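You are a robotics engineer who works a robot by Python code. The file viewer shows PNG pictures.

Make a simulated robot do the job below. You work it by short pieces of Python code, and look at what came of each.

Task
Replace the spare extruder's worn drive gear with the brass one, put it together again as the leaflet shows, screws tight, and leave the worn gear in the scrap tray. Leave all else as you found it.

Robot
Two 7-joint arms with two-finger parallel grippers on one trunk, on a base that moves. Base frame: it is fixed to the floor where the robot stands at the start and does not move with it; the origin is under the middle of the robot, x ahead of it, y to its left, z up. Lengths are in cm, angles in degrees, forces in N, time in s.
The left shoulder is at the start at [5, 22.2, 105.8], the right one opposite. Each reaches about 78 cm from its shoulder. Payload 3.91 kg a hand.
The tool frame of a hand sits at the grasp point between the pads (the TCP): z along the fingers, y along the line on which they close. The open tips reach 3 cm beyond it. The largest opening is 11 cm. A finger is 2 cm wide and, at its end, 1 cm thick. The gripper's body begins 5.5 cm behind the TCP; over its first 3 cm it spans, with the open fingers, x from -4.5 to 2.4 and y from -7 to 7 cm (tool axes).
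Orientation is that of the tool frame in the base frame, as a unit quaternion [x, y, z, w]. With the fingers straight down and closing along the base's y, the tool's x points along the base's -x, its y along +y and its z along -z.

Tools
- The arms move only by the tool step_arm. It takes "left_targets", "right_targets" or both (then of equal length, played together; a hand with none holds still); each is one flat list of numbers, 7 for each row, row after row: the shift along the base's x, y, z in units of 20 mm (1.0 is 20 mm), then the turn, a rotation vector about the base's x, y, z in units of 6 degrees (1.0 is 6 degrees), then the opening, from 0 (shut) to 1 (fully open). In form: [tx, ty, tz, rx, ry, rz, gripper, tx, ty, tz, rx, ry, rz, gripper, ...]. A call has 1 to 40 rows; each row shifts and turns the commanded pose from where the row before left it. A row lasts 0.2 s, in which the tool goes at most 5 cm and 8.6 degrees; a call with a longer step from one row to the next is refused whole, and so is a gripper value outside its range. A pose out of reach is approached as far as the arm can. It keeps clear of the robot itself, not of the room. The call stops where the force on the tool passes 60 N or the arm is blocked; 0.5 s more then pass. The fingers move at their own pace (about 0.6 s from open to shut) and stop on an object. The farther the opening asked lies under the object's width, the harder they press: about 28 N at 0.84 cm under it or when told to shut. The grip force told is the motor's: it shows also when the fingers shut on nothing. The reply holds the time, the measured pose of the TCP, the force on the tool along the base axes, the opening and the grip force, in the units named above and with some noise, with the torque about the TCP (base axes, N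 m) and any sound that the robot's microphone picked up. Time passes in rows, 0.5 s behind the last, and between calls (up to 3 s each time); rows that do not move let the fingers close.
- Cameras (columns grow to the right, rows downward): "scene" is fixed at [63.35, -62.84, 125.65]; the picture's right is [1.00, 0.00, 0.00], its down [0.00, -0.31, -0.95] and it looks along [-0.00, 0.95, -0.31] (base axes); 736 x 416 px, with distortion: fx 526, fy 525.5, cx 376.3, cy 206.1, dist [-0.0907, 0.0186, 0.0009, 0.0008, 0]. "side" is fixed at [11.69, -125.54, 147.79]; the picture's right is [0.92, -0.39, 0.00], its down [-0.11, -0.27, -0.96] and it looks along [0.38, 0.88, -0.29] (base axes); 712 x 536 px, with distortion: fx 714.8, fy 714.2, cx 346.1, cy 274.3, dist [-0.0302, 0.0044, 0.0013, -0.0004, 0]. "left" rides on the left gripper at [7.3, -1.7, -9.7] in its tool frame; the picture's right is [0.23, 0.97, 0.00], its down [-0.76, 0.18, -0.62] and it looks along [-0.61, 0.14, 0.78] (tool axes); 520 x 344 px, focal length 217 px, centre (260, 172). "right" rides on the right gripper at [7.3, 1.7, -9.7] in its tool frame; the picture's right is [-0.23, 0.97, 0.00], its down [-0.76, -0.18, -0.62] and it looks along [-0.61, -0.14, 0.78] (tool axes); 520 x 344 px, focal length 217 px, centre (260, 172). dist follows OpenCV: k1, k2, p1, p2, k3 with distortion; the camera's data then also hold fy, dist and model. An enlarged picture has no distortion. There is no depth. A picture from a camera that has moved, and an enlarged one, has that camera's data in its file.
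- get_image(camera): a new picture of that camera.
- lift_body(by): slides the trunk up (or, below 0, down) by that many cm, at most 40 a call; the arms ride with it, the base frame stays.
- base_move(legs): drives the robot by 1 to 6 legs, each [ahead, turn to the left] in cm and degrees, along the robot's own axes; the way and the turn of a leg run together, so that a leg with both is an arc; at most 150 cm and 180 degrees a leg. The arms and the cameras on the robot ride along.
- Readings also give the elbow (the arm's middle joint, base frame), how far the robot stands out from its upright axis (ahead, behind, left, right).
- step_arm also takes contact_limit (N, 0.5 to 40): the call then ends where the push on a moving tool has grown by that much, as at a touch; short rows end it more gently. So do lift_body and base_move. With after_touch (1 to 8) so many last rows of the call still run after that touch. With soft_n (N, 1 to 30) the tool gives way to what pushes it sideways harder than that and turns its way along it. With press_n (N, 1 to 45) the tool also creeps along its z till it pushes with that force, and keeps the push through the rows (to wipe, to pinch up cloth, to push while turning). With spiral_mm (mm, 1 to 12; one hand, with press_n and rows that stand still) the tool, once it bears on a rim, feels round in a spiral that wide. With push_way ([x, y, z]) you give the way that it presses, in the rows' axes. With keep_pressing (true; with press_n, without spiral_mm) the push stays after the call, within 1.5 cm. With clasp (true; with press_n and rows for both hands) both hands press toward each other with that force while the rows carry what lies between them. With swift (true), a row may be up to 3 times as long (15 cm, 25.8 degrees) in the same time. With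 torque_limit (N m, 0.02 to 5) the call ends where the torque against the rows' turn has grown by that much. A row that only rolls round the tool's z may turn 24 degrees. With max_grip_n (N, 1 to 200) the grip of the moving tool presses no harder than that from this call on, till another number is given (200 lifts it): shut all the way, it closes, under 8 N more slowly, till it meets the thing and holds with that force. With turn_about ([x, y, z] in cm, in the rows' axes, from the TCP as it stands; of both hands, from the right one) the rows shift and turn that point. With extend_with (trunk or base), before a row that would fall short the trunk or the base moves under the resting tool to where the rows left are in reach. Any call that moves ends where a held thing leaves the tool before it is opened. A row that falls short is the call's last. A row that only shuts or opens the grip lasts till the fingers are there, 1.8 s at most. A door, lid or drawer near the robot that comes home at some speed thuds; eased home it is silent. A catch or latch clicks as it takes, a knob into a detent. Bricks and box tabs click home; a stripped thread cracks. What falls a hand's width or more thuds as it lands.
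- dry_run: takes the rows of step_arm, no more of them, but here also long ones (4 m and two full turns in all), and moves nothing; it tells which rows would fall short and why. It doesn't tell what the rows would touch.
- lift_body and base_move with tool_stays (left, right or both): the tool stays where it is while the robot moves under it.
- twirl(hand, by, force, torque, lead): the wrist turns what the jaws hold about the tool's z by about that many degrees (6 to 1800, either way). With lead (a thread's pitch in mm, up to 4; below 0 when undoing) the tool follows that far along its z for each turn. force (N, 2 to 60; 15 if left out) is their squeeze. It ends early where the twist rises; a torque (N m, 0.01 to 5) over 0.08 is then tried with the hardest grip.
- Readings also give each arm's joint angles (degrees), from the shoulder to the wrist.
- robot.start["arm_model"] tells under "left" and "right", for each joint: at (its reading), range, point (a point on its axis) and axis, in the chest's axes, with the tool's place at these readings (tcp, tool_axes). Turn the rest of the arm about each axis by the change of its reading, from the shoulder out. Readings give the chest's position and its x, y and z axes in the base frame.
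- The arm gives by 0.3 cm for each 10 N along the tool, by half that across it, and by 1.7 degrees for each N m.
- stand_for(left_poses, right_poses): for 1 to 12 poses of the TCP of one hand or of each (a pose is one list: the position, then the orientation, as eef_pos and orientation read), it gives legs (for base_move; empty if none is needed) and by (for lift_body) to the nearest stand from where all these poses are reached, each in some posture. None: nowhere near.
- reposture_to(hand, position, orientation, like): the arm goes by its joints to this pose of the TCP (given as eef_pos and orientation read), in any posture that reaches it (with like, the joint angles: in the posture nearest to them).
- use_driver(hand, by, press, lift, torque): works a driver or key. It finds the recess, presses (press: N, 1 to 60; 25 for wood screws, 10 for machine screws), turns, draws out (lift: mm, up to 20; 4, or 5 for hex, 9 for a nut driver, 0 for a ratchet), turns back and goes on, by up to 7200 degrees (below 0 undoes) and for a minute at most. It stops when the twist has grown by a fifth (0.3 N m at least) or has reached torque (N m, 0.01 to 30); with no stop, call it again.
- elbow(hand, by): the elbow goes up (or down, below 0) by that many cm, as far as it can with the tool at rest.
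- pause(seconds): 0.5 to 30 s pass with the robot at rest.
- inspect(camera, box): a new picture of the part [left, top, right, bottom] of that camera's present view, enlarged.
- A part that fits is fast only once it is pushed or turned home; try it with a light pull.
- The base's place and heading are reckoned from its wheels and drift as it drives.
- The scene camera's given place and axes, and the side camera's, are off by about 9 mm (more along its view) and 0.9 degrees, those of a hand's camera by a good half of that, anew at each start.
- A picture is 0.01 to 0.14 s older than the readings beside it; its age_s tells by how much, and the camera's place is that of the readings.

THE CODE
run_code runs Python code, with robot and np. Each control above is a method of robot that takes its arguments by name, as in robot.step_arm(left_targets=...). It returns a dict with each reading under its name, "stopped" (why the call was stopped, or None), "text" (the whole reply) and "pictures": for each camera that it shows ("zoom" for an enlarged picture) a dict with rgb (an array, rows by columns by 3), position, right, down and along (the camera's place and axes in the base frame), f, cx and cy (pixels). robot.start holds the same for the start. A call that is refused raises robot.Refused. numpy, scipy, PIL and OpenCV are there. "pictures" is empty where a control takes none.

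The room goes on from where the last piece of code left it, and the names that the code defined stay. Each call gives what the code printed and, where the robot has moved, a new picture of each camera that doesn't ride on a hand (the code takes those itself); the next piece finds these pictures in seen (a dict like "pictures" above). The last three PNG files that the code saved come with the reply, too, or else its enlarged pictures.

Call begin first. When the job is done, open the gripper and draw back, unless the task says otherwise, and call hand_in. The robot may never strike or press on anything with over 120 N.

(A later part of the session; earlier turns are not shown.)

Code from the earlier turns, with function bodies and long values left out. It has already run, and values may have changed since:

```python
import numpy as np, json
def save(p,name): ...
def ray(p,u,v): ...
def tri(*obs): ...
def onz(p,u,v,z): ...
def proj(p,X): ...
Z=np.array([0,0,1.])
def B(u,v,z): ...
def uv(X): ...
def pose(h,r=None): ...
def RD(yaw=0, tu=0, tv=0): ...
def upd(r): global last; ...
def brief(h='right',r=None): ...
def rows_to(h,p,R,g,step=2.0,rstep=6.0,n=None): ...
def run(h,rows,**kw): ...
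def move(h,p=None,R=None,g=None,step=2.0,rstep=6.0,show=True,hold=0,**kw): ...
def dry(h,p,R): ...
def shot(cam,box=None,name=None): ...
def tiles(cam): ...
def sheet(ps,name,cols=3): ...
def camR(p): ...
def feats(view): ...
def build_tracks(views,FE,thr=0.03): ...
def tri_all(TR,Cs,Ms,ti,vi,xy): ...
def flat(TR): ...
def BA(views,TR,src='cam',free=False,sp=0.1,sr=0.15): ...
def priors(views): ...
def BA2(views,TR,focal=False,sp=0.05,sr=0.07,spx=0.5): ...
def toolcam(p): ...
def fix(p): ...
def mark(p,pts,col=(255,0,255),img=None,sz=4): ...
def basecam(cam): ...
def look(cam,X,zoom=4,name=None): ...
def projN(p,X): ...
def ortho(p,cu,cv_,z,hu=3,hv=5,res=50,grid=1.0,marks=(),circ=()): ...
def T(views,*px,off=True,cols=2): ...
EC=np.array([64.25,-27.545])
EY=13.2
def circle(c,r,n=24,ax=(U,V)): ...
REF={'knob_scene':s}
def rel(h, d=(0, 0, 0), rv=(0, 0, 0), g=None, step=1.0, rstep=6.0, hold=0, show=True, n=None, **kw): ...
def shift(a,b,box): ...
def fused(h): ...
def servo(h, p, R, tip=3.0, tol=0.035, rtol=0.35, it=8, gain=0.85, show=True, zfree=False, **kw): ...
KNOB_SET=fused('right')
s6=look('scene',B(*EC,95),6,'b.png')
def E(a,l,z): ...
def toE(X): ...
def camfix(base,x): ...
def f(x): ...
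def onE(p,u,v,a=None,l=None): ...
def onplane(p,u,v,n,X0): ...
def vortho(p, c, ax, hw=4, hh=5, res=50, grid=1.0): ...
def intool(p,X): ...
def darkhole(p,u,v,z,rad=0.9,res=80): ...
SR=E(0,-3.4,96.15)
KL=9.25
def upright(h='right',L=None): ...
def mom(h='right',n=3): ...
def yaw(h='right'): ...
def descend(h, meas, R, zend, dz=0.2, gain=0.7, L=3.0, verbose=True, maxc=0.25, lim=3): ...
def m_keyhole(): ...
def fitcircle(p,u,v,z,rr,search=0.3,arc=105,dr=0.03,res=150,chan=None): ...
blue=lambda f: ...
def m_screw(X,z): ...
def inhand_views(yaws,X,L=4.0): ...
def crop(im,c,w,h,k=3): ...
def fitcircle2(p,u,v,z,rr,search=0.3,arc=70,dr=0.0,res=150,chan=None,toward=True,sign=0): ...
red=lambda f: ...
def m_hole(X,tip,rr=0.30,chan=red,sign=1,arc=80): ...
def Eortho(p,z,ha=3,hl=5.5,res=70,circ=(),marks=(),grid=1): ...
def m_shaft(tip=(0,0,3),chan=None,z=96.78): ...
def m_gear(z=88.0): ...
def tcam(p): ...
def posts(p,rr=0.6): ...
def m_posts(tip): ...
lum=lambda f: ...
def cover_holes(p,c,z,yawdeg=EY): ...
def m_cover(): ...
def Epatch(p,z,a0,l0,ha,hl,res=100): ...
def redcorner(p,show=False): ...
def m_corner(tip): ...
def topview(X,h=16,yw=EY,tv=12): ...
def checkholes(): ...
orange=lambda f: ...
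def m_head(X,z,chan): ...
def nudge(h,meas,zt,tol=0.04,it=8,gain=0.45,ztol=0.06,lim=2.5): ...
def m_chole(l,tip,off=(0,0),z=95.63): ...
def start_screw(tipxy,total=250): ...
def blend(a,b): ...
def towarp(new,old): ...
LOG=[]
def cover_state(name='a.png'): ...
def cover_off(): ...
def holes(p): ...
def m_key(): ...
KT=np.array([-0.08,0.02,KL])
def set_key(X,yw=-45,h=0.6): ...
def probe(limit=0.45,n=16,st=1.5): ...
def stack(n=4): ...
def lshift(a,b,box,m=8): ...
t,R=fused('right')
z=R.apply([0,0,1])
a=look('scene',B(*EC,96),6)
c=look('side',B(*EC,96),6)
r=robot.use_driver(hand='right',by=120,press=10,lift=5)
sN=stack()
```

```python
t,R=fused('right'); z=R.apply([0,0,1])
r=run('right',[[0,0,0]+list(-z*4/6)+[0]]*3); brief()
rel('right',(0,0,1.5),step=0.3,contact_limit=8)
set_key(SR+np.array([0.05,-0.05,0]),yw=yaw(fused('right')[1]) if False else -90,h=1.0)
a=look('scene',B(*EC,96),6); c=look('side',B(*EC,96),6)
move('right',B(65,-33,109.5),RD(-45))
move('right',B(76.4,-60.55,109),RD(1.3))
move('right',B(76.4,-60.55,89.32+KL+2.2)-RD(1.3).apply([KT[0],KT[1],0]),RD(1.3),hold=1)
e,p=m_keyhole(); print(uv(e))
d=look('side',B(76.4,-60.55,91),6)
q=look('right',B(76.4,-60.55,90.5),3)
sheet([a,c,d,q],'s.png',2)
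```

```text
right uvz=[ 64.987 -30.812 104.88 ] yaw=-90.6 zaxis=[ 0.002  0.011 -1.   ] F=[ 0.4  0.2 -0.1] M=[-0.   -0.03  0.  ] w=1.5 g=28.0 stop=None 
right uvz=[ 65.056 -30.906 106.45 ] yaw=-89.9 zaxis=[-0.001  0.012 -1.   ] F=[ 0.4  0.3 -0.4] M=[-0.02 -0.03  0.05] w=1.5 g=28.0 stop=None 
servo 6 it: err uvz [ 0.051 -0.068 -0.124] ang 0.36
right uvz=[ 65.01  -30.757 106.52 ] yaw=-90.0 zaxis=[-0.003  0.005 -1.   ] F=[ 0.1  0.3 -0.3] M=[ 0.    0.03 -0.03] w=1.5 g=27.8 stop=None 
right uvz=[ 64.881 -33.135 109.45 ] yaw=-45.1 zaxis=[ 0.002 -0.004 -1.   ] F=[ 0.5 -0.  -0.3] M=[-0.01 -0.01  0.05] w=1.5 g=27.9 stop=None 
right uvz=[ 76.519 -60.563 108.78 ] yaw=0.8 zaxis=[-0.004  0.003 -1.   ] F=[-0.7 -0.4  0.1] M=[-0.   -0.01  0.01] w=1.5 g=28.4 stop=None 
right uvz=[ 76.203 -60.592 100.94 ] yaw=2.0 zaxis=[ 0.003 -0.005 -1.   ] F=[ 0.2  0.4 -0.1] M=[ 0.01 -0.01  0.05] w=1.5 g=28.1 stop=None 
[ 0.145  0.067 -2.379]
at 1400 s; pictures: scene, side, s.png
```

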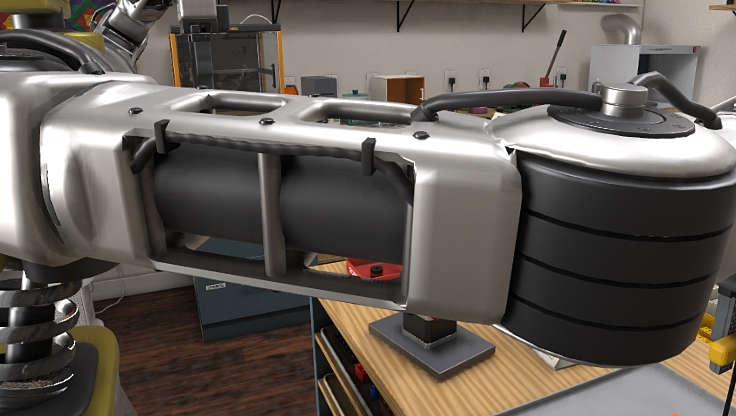

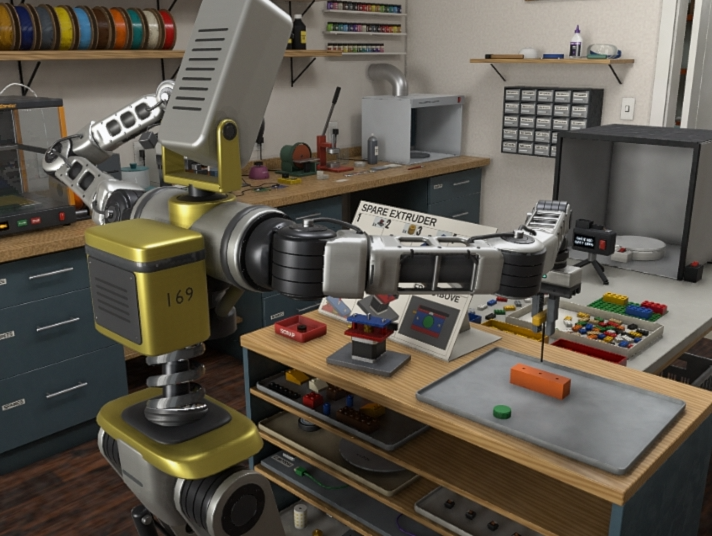

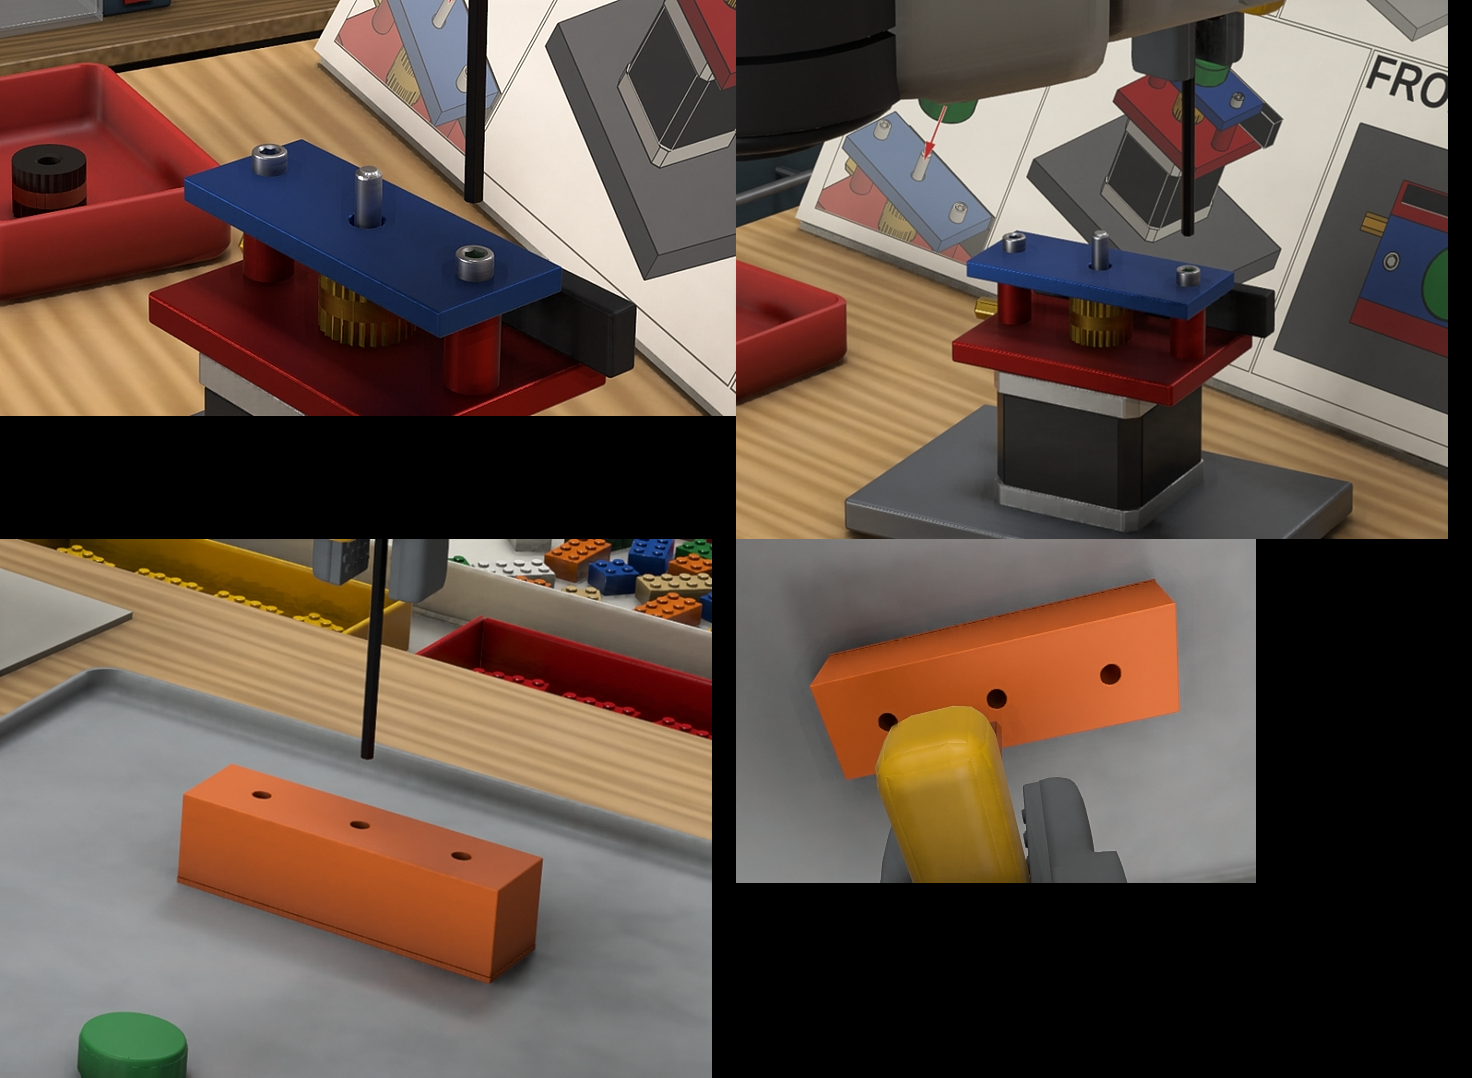

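```python
p=look('right',B(76.4,-60.6,89.32),3)
hm,_=darkhole(p,76.36,-60.6,89.32); hr,_=darkhole(p,76.42,-64.1,89.32); print(hm,hr)
OFFK=np.array(hm[:2])-np.array(hr[:2]); print(OFFK)
def m_keyhole2():
    p=look('right',B(76.4,-61.5,89.32),3); l,dl=darkhole(p,hr[0],hr[1],89.32); m=B(l[0]+OFFK[0],l[1]+OFFK[1],89.32)
    return m-(p['tcp2']+p['R2'].apply(KT)),p
e,p=descend('right',m_keyhole2,RD(1.3),99.1,L=KL,gain=0.5,dz=0.18)
d=look('side',B(76.4,-60.55,90),6)
q=look('right',B(76.4,-60.55,89.5),6)
sheet([d,q],'s.png',2)
```

```text
[ 76.406 -60.535] [ 76.442 -64.076]
[-0.036  3.541]
 z=100.95 err=[0.15  0.063] tilt=[ 0.26  0.2  -0.67]
 z=100.64 err=[ 0.094 -0.036] tilt=[ 0.33  0.23 -0.12]
 z=100.56 err=[-0.026 -0.1  ] tilt=[ 0.31  0.27 -0.19]
 z=100.28 err=[-0.154 -0.065] tilt=[ 0.29  0.16 -0.19]
 z=100.19 err=[ 0.017 -0.015] tilt=[ 0.21  0.23 -0.2 ]
 z=99.99 err=[ 0.019 -0.026] tilt=[ 0.26  0.25 -0.17]
 z=99.74 err=[ 0.037 -0.049] tilt=[ 0.23  0.16 -0.15]
 z=99.58 err=[-0.028 -0.052] tilt=[ 0.31  0.18 -0.22]
 z=99.33 err=[ 0.063 -0.066] tilt=[ 0.3   0.24 -0.09]
 z=99.20 err=[-0.022  0.054] tilt=[ 0.18  0.26 -0.08]
 z=99.10 err=[0.013 0.02 ] tilt=[ 0.28  0.26 -0.15]
at 1407 s; pictures: scene, side, s.png
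```

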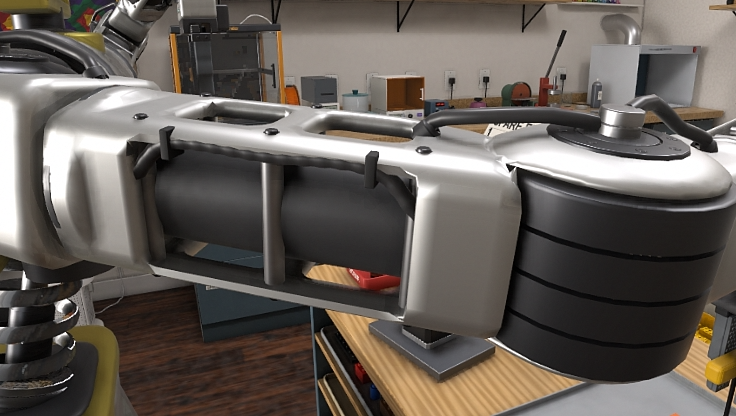

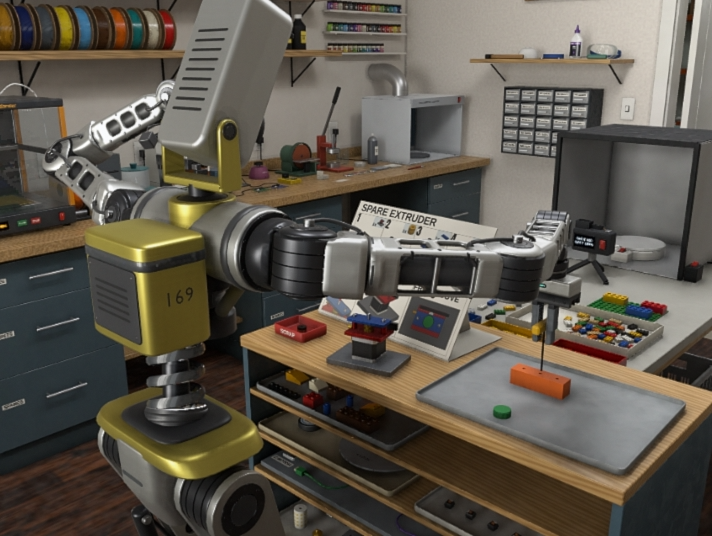

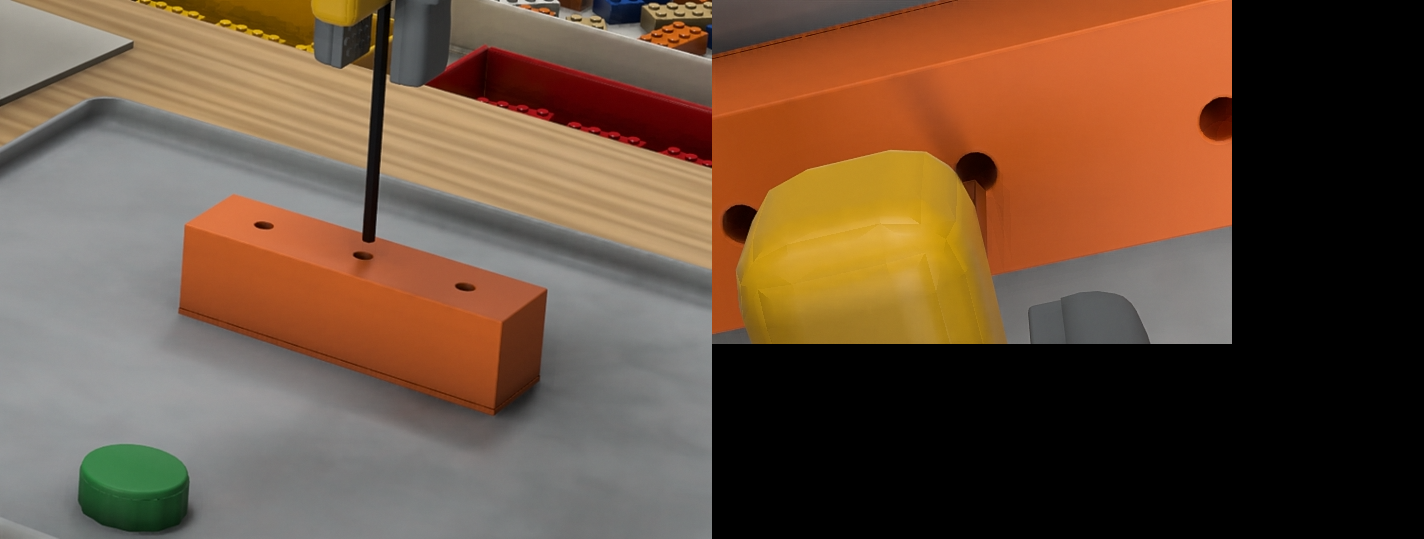

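```python
Rk=RD(1.3); dK=Rk.inv().apply(B(0.12,-0.03,0)); KT_old=list(KT); KT=[KT[0]+dK[0],KT[1]+dK[1],KL]; print(KT)
e,p=descend('right',m_keyhole2,RD(1.3),98.85,L=KL,gain=0.7,dz=0.1)
d=look('side',B(76.4,-60.55,90),6)
q=look('right',B(76.4,-60.55,89.5),6)
e,p=descend('right',m_keyhole2,RD(1.3),98.1,L=KL,gain=0.5,dz=0.15)
d2=look('side',B(76.4,-60.55,90),6)
q2=look('right',B(76.4,-60.55,89.5),6)
sheet([d,q,d2,q2],'s.png',2)
```

```text
[np.float64(-0.19928849311154034), np.float64(-0.012714758308414707), 9.25]
 z=99.10 err=[-0.107  0.05 ] tilt=[ 0.28  0.26 -0.15]
 z=98.98 err=[-0.018 -0.006] tilt=[ 0.18  0.34 -0.11]
 z=98.97 err=[-0.021  0.   ] tilt=[ 0.17  0.34 -0.11]
 z=98.76 err=[-0.042 -0.054] tilt=[ 0.27  0.23 -0.13]
 z=98.76 err=[-0.042 -0.054] tilt=[ 0.27  0.23 -0.13]
 z=98.62 err=[ 0.038 -0.096] tilt=[ 0.23  0.3  -0.14]
 z=98.41 err=[-0.037  0.009] tilt=[ 0.17  0.23 -0.18]
 z=98.40 err=[-0.033  0.01 ] tilt=[ 0.19  0.23 -0.18]
 z=98.27 err=[-0.043  0.015] tilt=[ 0.21  0.29 -0.14]
 z=98.12 err=[-0.039  0.01 ] tilt=[ 0.21  0.28 -0.11]
at 1412 s; pictures: scene, side, s.png
```

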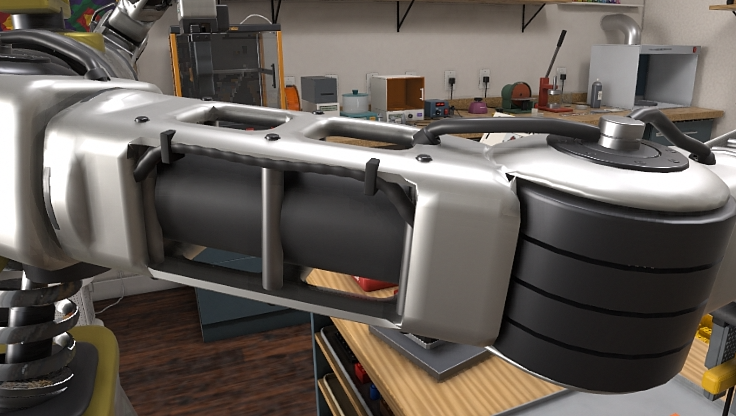

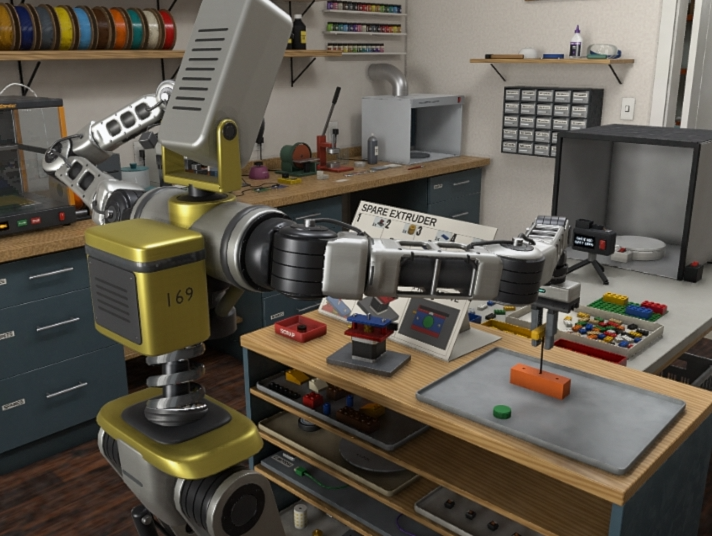

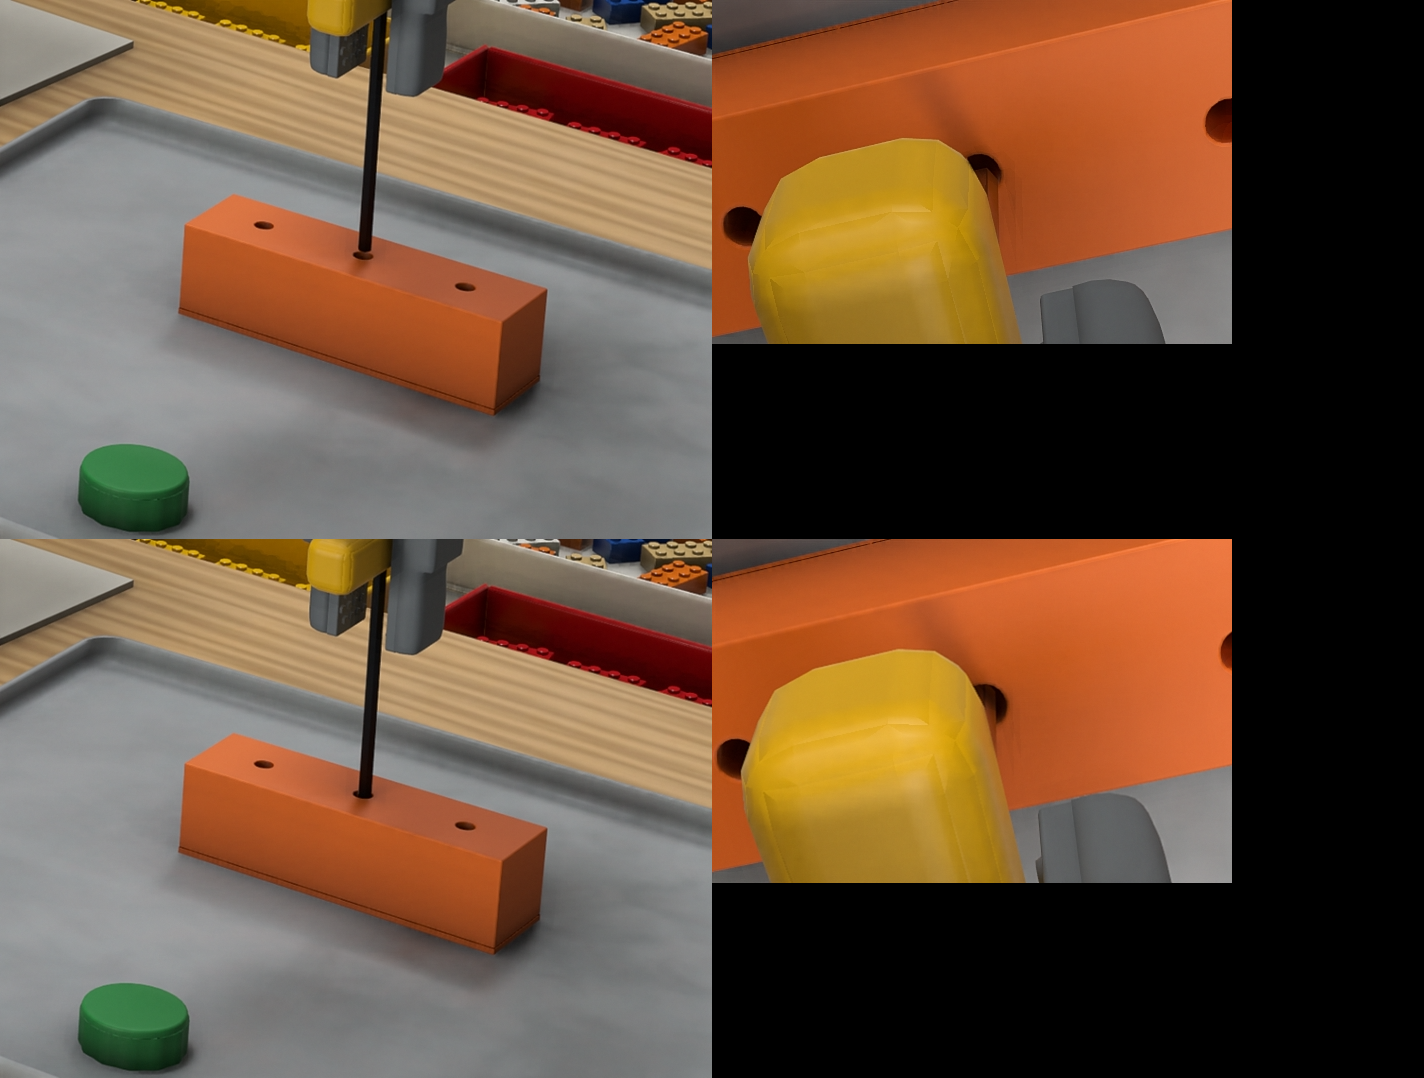

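```python
r=rel('right',(-0.04,0,-2.4),step=0.2,contact_limit=4)
d=look('side',B(76.4,-60.55,91),5)
q=look('right',B(76.4,-60.55,89.5),3)
sheet([d,q],'s.png',2)
```

```text
right uvz=[ 76.119 -60.534  95.74 ] yaw=1.4 zaxis=[ 0.006 -0.003 -1.   ] F=[-1.1  0.5  0.4] M=[0.04 0.01 0.  ] w=1.5 g=27.4 stop=None
at 1414 s; pictures: scene, side, s.png
```

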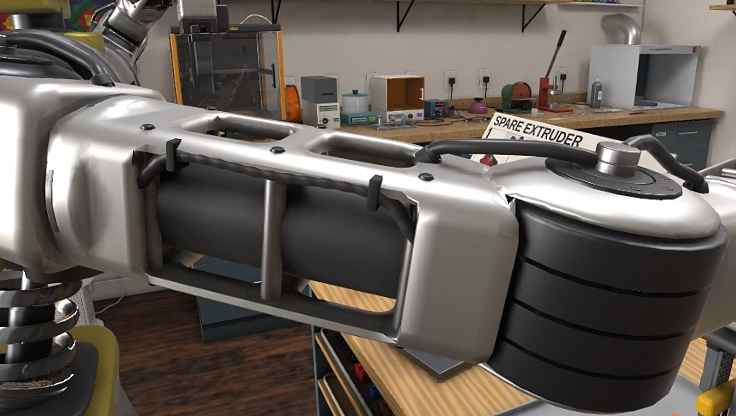

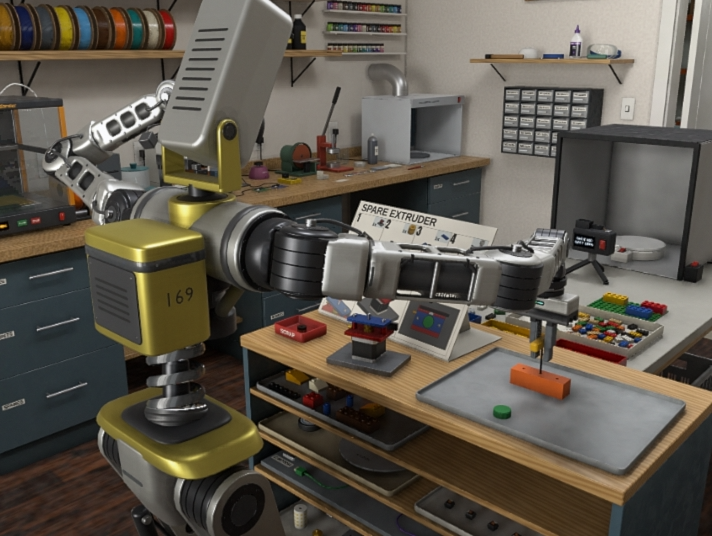

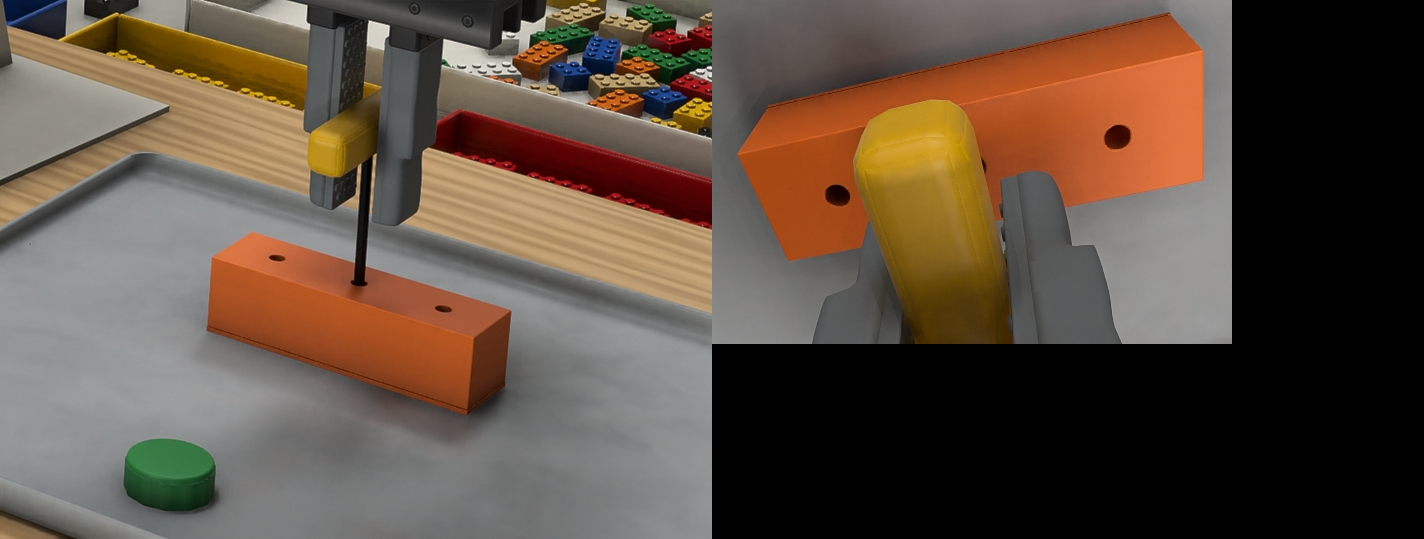

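```python
r=rel('right',(0,0,-0.4),step=0.08,contact_limit=2.5)
rel('right',g=0.33,hold=3)
rel('right',(0,0,8),step=1.0,contact_limit=5)
d=look('side',B(76.4,-60.55,91),5)
q=look('right',B(76.4,-60.55,91),3)
sheet([d,q],'s.png',2)
print(KNOB_SET)
```

```text
right uvz=[ 76.125 -60.493  95.53 ] yaw=1.4 zaxis=[ 0.006 -0.003 -1.   ] F=[-0.1  0.8  0.6] M=[-0.01  0.04  0.02] w=1.5 g=28.3 stop=stopped in row 5 (right hand): the force on the tool changed by as much as was asked; the commanded pose now lies on the row's line, as far along as the tool got ["stopped in row 5 (right hand): the force on the tool changed by as much as was asked; the commanded pose now lies on the row's line, as far along as the tool got"]
right uvz=[ 76.367 -60.64   95.53 ] yaw=1.4 zaxis=[ 0.006 -0.003 -1.   ] F=[-0.2 -0.   0.2] M=[-0.03  0.01 -0.01] w=3.59 g=0.1 stop=None 
right uvz=[ 76.077 -60.658 103.5  ] yaw=1.5 zaxis=[ 0.006 -0.003 -1.   ] F=[ 0.2 -0.1 -0.8] M=[ 0.01 -0.04  0.  ] w=3.59 g=0.1 stop=None 
(array([ 81.076, -31.98 ,  89.388]), Rotation.from_matrix(array([[-0.59 ,  0.807, -0.004],
                            [ 0.807,  0.59 , -0.   ],
                            [ 0.002, -0.003, -1.   ]])))
at 1421 s; pictures: scene, side, s.png
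```

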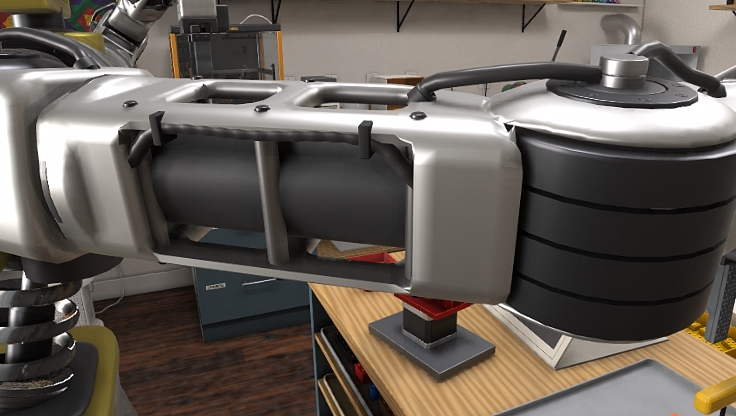

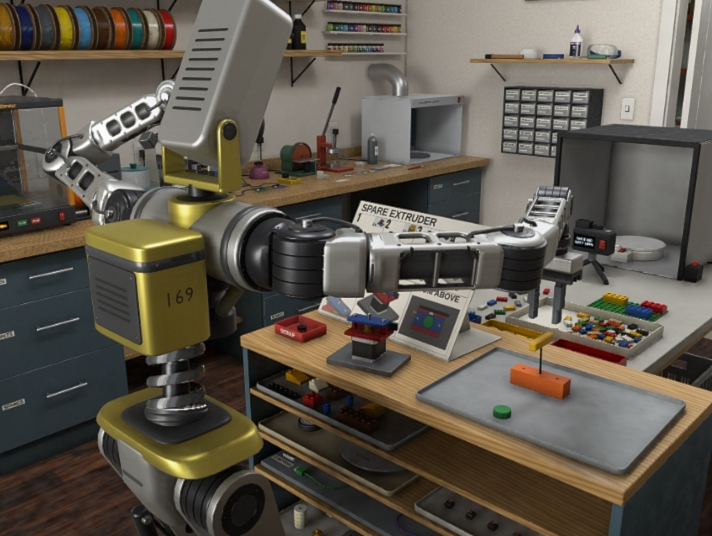

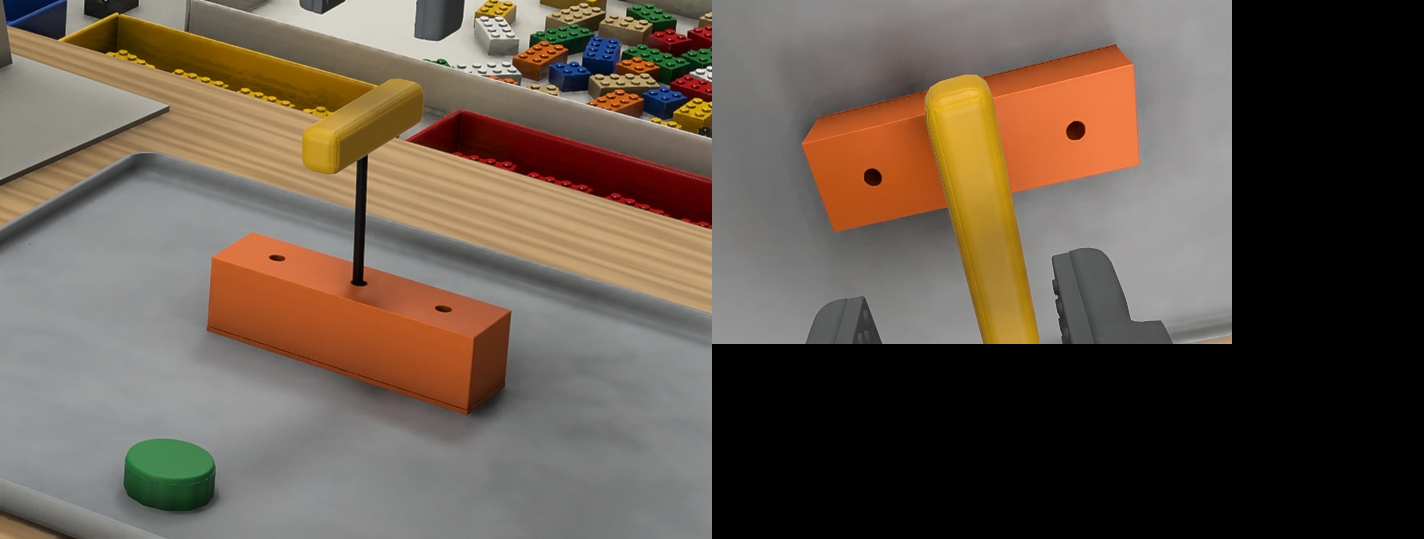

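```python
RK=RD(EY-90)
move('right',B(70,-61,105),RD(-35),g=0.42)
move('right',B(62.2,-61.05,100),RK)
move('right',B(62.2,-61.05,93.0),RK,hold=1)
p=look('right',B(62.2,-61.05,87.6),3)
save(p,'s.png')
```

```text
right uvz=[ 70.214 -60.7   104.99 ] yaw=-34.9 zaxis=[-0.001  0.007 -1.   ] F=[ 0.3 -0.6  0.2] M=[-0.01  0.02  0.  ] w=4.58 g=0.1 stop=None 
right uvz=[ 62.339 -61.236  99.84 ] yaw=-76.7 zaxis=[ 0.001 -0.004 -1.   ] F=[ 1.3 -0.5  0. ] M=[-0.01  0.04  0.01] w=4.58 g=0.0 stop=None 
right uvz=[ 62.03  -61.094  93.15 ] yaw=-77.1 zaxis=[-0.001  0.004 -1.   ] F=[ 0.1 -0.4 -0.7] M=[-0.01 -0.02  0.01] w=4.58 g=0.1 stop=None
at 1426 s; pictures: scene, side, s.png
```

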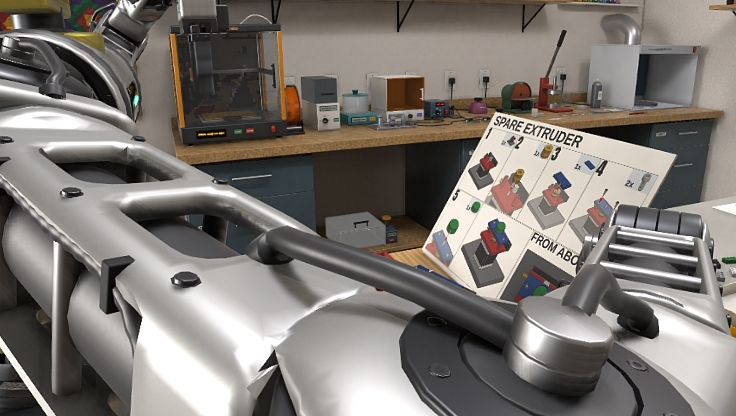

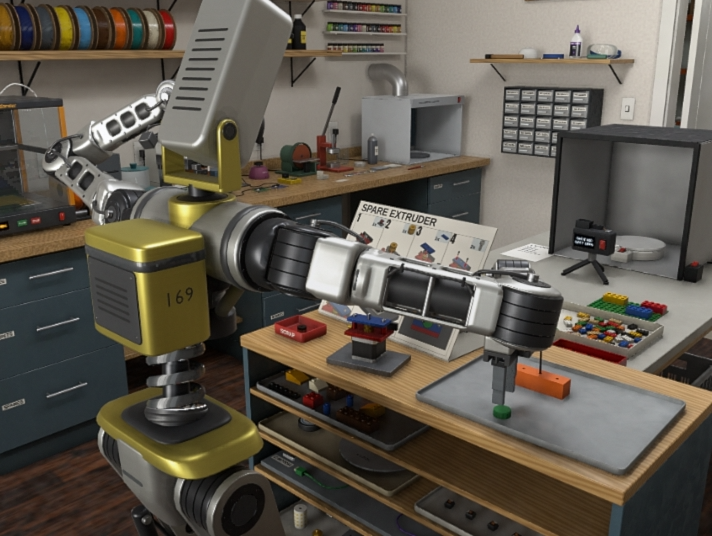

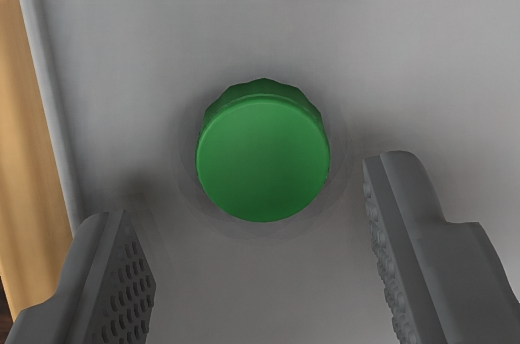

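```python
green=lambda f:f[...,1]-0.5*(f[...,0]+f[...,2])
KN=[62.2,-61.05]
def m_knob():
    p=look('right',B(*KN,87.6),3); c,r_,sc_=fitcircle(p,KN[0],KN[1],87.55,1.54,search=0.4,arc=85,dr=0.04,chan=green)
    tp=p['tcp2']+p['R2'].apply([0,0,2.0])
    LOG.append(ortho(p,*c,87.55,2.2,2.2,70,grid=0,circ=[(*c,r_)],marks=[uv(tp)[:2]])); print('   knob',c,r_)
    return B(*c,87.55)-tp,p
LOG.clear()
e,p=descend('right',m_knob,RK,91.0,dz=0.5,gain=0.6,L=2.0)
e,p=descend('right',m_knob,RK,89.6,dz=0.25,gain=0.6,L=2.0)
d=look('side',B(*KN,88),6)
sheet([LOG[0],LOG[-1],p,d],'s.png',2)
```

```text
knob [ 62.3   -60.895] 1.55
 z=93.11 err=[0.245 0.214] tilt=[-0.27 -0.03  0.33]
   knob [ 62.355 -60.765] 1.55
 z=92.63 err=[0.08  0.177] tilt=[-0.28 -0.01  0.3 ]
   knob [ 62.26 -60.84] 1.55
 z=92.17 err=[-0.01  -0.017] tilt=[-0.28 -0.03  0.31]
   knob [ 62.305 -60.79 ] 1.54
 z=91.67 err=[-0.     0.009] tilt=[-0.28 -0.05  0.25]
   knob [ 62.29 -60.99] 1.55
 z=91.17 err=[-0.04  -0.077] tilt=[-0.27  0.    0.29]
   knob [ 62.335 -60.885] 1.55
 z=90.99 err=[-0.046 -0.095] tilt=[-0.23  0.01  0.3 ]
   knob [ 62.335 -60.885] 1.55
 z=90.99 err=[-0.046 -0.095] tilt=[-0.23  0.01  0.3 ]
   knob [ 62.36  -60.865] 1.54
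 z=90.76 err=[ 0.099 -0.044] tilt=[-0.31 -0.01  0.28]
   knob [ 62.28  -60.845] 1.53
 z=90.35 err=[0.02  0.116] tilt=[-0.24  0.02  0.25]
   knob [ 62.29 -60.94] 1.55
 z=90.37 err=[-0.026 -0.058] tilt=[-0.24  0.06  0.31]
   knob [ 62.245 -60.96 ] 1.54
 z=90.05 err=[ 0.07  -0.083] tilt=[-0.32 -0.01  0.25]
   knob [ 62.295 -60.9  ] 1.53
 z=89.69 err=[-0.088  0.071] tilt=[-0.26 -0.05  0.32]
   knob [ 62.32 -60.93] 1.54
 z=89.67 err=[ 0.011 -0.043] tilt=[-0.24  0.    0.29]
   knob [ 62.345 -60.855] 1.53
 z=89.51 err=[0.05  0.093] tilt=[-0.21 -0.01  0.28]
at 1433 s; pictures: scene, side, s.png
```

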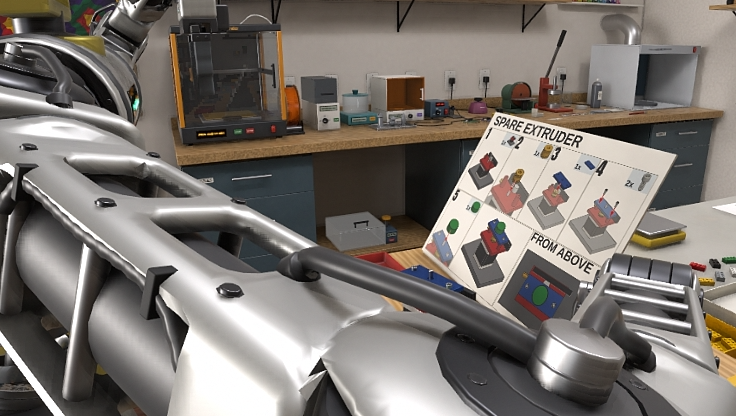

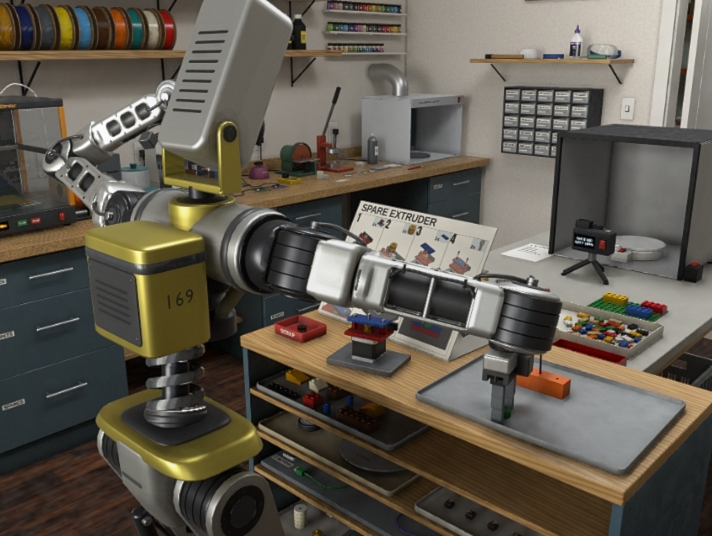

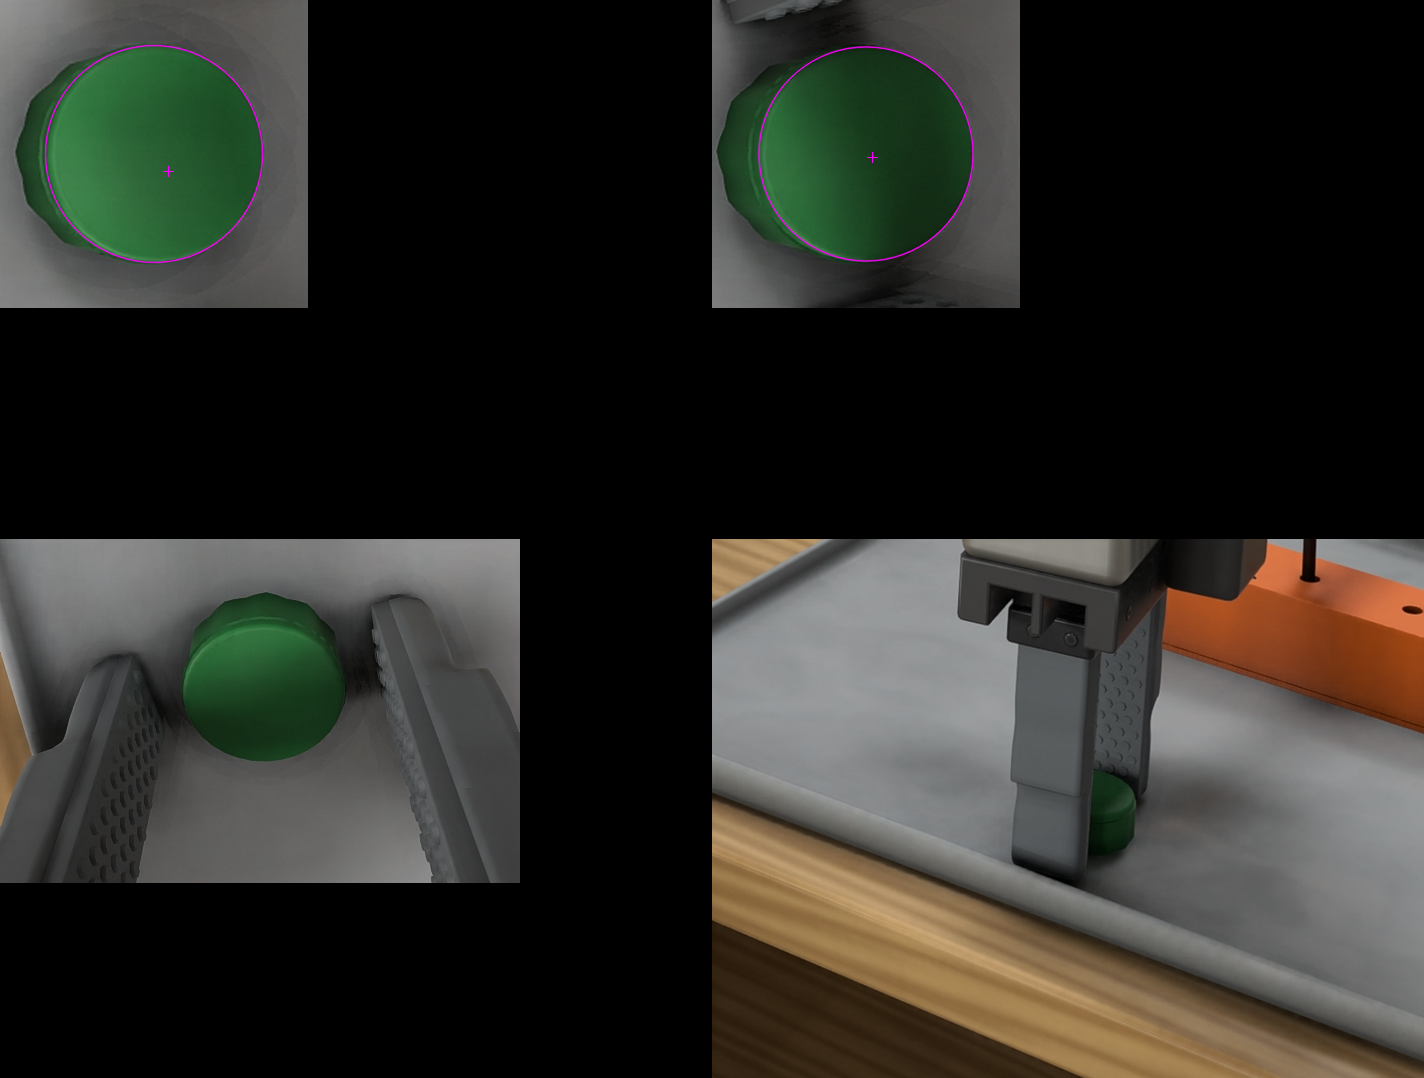

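```python
ok,p=nudge('right',m_knob,89.78,tol=0.05,it=6)
rel('right',g=0.0,hold=5,max_grip_n=20)
t0,R0=fused('right'); print(uv(t0))
pk0=shot('right',[200,85,330,171])
rel('right',(0,0,3),step=0.5,contact_limit=6)
pk1=shot('right',[200,85,330,171])
d=look('side',B(*KN,90),6)
sheet([REF['knob_hand'],pk0,pk1,d],'s.png',2)
```

```text
knob [ 62.345 -60.855] 1.53
  z=89.51 err tool xy=[0.079 0.07 ]
   knob [ 62.35 -60.92] 1.54
  z=89.75 err tool xy=[0.058 0.082]
   knob [ 62.36 -60.93] 1.53
  z=89.75 err tool xy=[0.059 0.073]
   knob [ 62.34  -60.905] 1.54
  z=89.76 err tool xy=[-0.02   0.012]
right uvz=[ 62.314 -60.834  89.79 ] yaw=-77.1 zaxis=[-0.001  0.004 -1.   ] F=[-0.1 -0.1 -0.1] M=[-0.01 -0.01  0.  ] w=3.11 g=18.5 stop=None 
[ 62.324 -60.898  89.766]
right uvz=[ 62.426 -60.827  92.58 ] yaw=-77.1 zaxis=[-0.001  0.004 -1.   ] F=[0.9 0.1 0.6] M=[ 0.04  0.02 -0.01] w=3.11 g=19.2 stop=None
at 1439 s; pictures: scene, side, s.png
```

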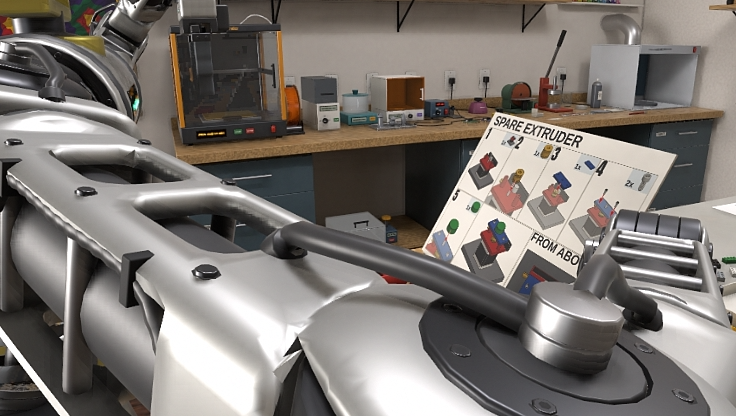

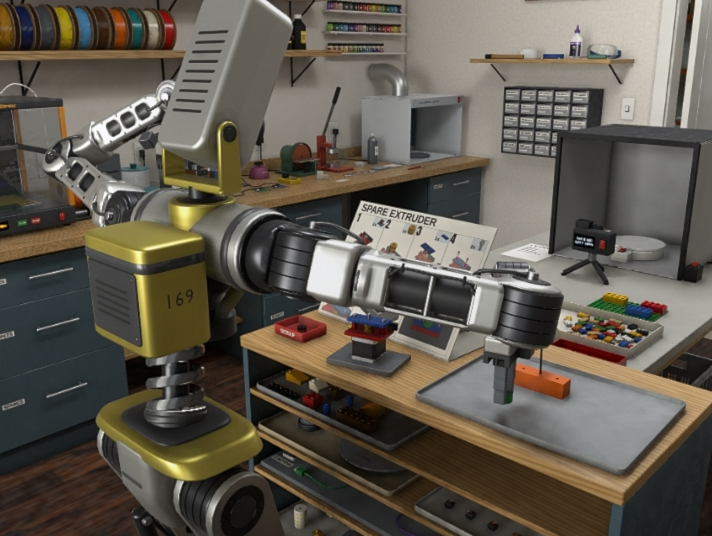

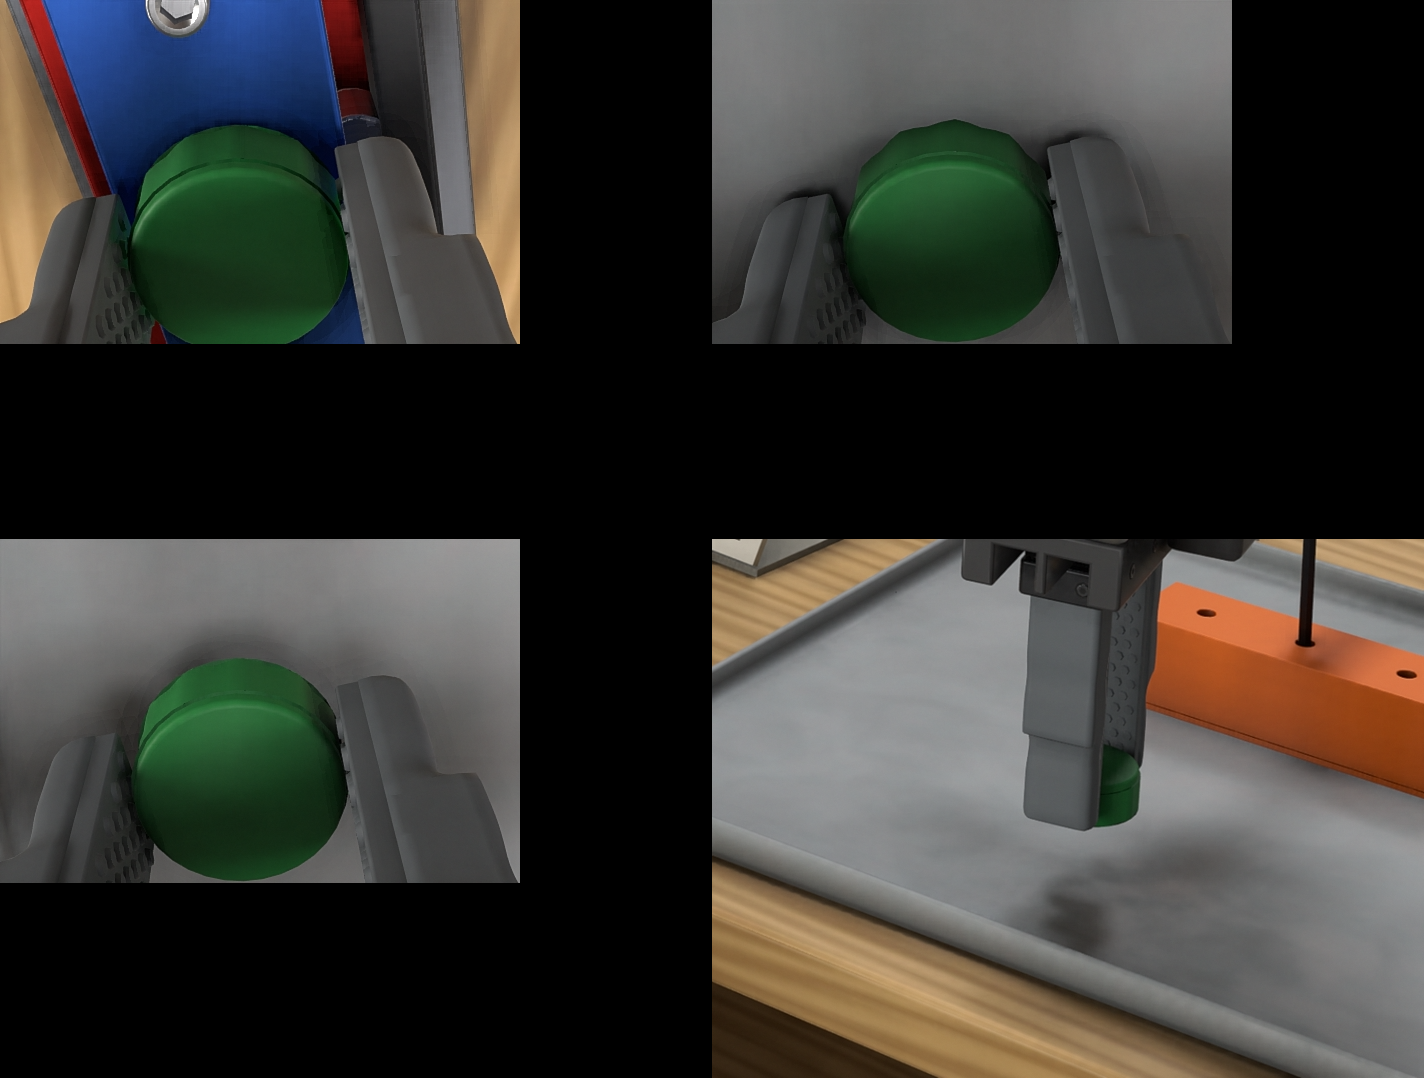

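```python
rel('right',(0,0,13),step=2.0)
move('right',E(0,0,106),RK)
move('right',E(0,0,102.5),RK,hold=1)
pk=shot('right',[190,90,340,189])
c,r_,s_=fitcircle(tcam(pk),0,0,-2.2,1.54,search=0.3,arc=60,dr=0.03,chan=green); print('knob in tool',c,r_)
c0,r0,s0=fitcircle(tcam(pk1),0,0,-2.2,1.54,search=0.3,arc=60,dr=0.03,chan=green); print('knob in tool',c0,r0)
KNT=np.array([-c[0],c[1],3.42])
o=ortho(tcam(pk),*c,-2.2,2.2,2.2,70,grid=0,circ=[(*c,r_)],marks=[(0,0)])
e,p=m_corner(KNT)(); print('corner err',uv(e))
a=look('scene',B(*EC,97),5); d=look('side',B(*EC,97),6); q=shot('right')
sheet([a,d,q,o],'s.png',2)
```

```text
right uvz=[ 62.313 -60.964 105.83 ] yaw=-77.1 zaxis=[-0.001  0.004 -1.   ] F=[-0.3 -0.7 -0.3] M=[-0.01  0.    0.  ] w=3.11 g=19.4 stop=None 
right uvz=[ 64.24  -27.377 105.92 ] yaw=-76.6 zaxis=[ 0.     0.006 -1.   ] F=[0.7 0.4 0.5] M=[-0.02 -0.01 -0.03] w=3.11 g=18.6 stop=None 
right uvz=[ 64.436 -27.58  102.55 ] yaw=-76.6 zaxis=[-0.003 -0.005 -1.   ] F=[ 0.5  0.2 -0.4] M=[ 0.02 -0.01 -0.01] w=3.11 g=19.0 stop=None 
knob in tool [0.045 0.   ] 1.51
knob in tool [0.04 0.  ] 1.52
corner err [-0.137  0.166 -4.059]
at 1445 s; pictures: scene, side, s.png
```

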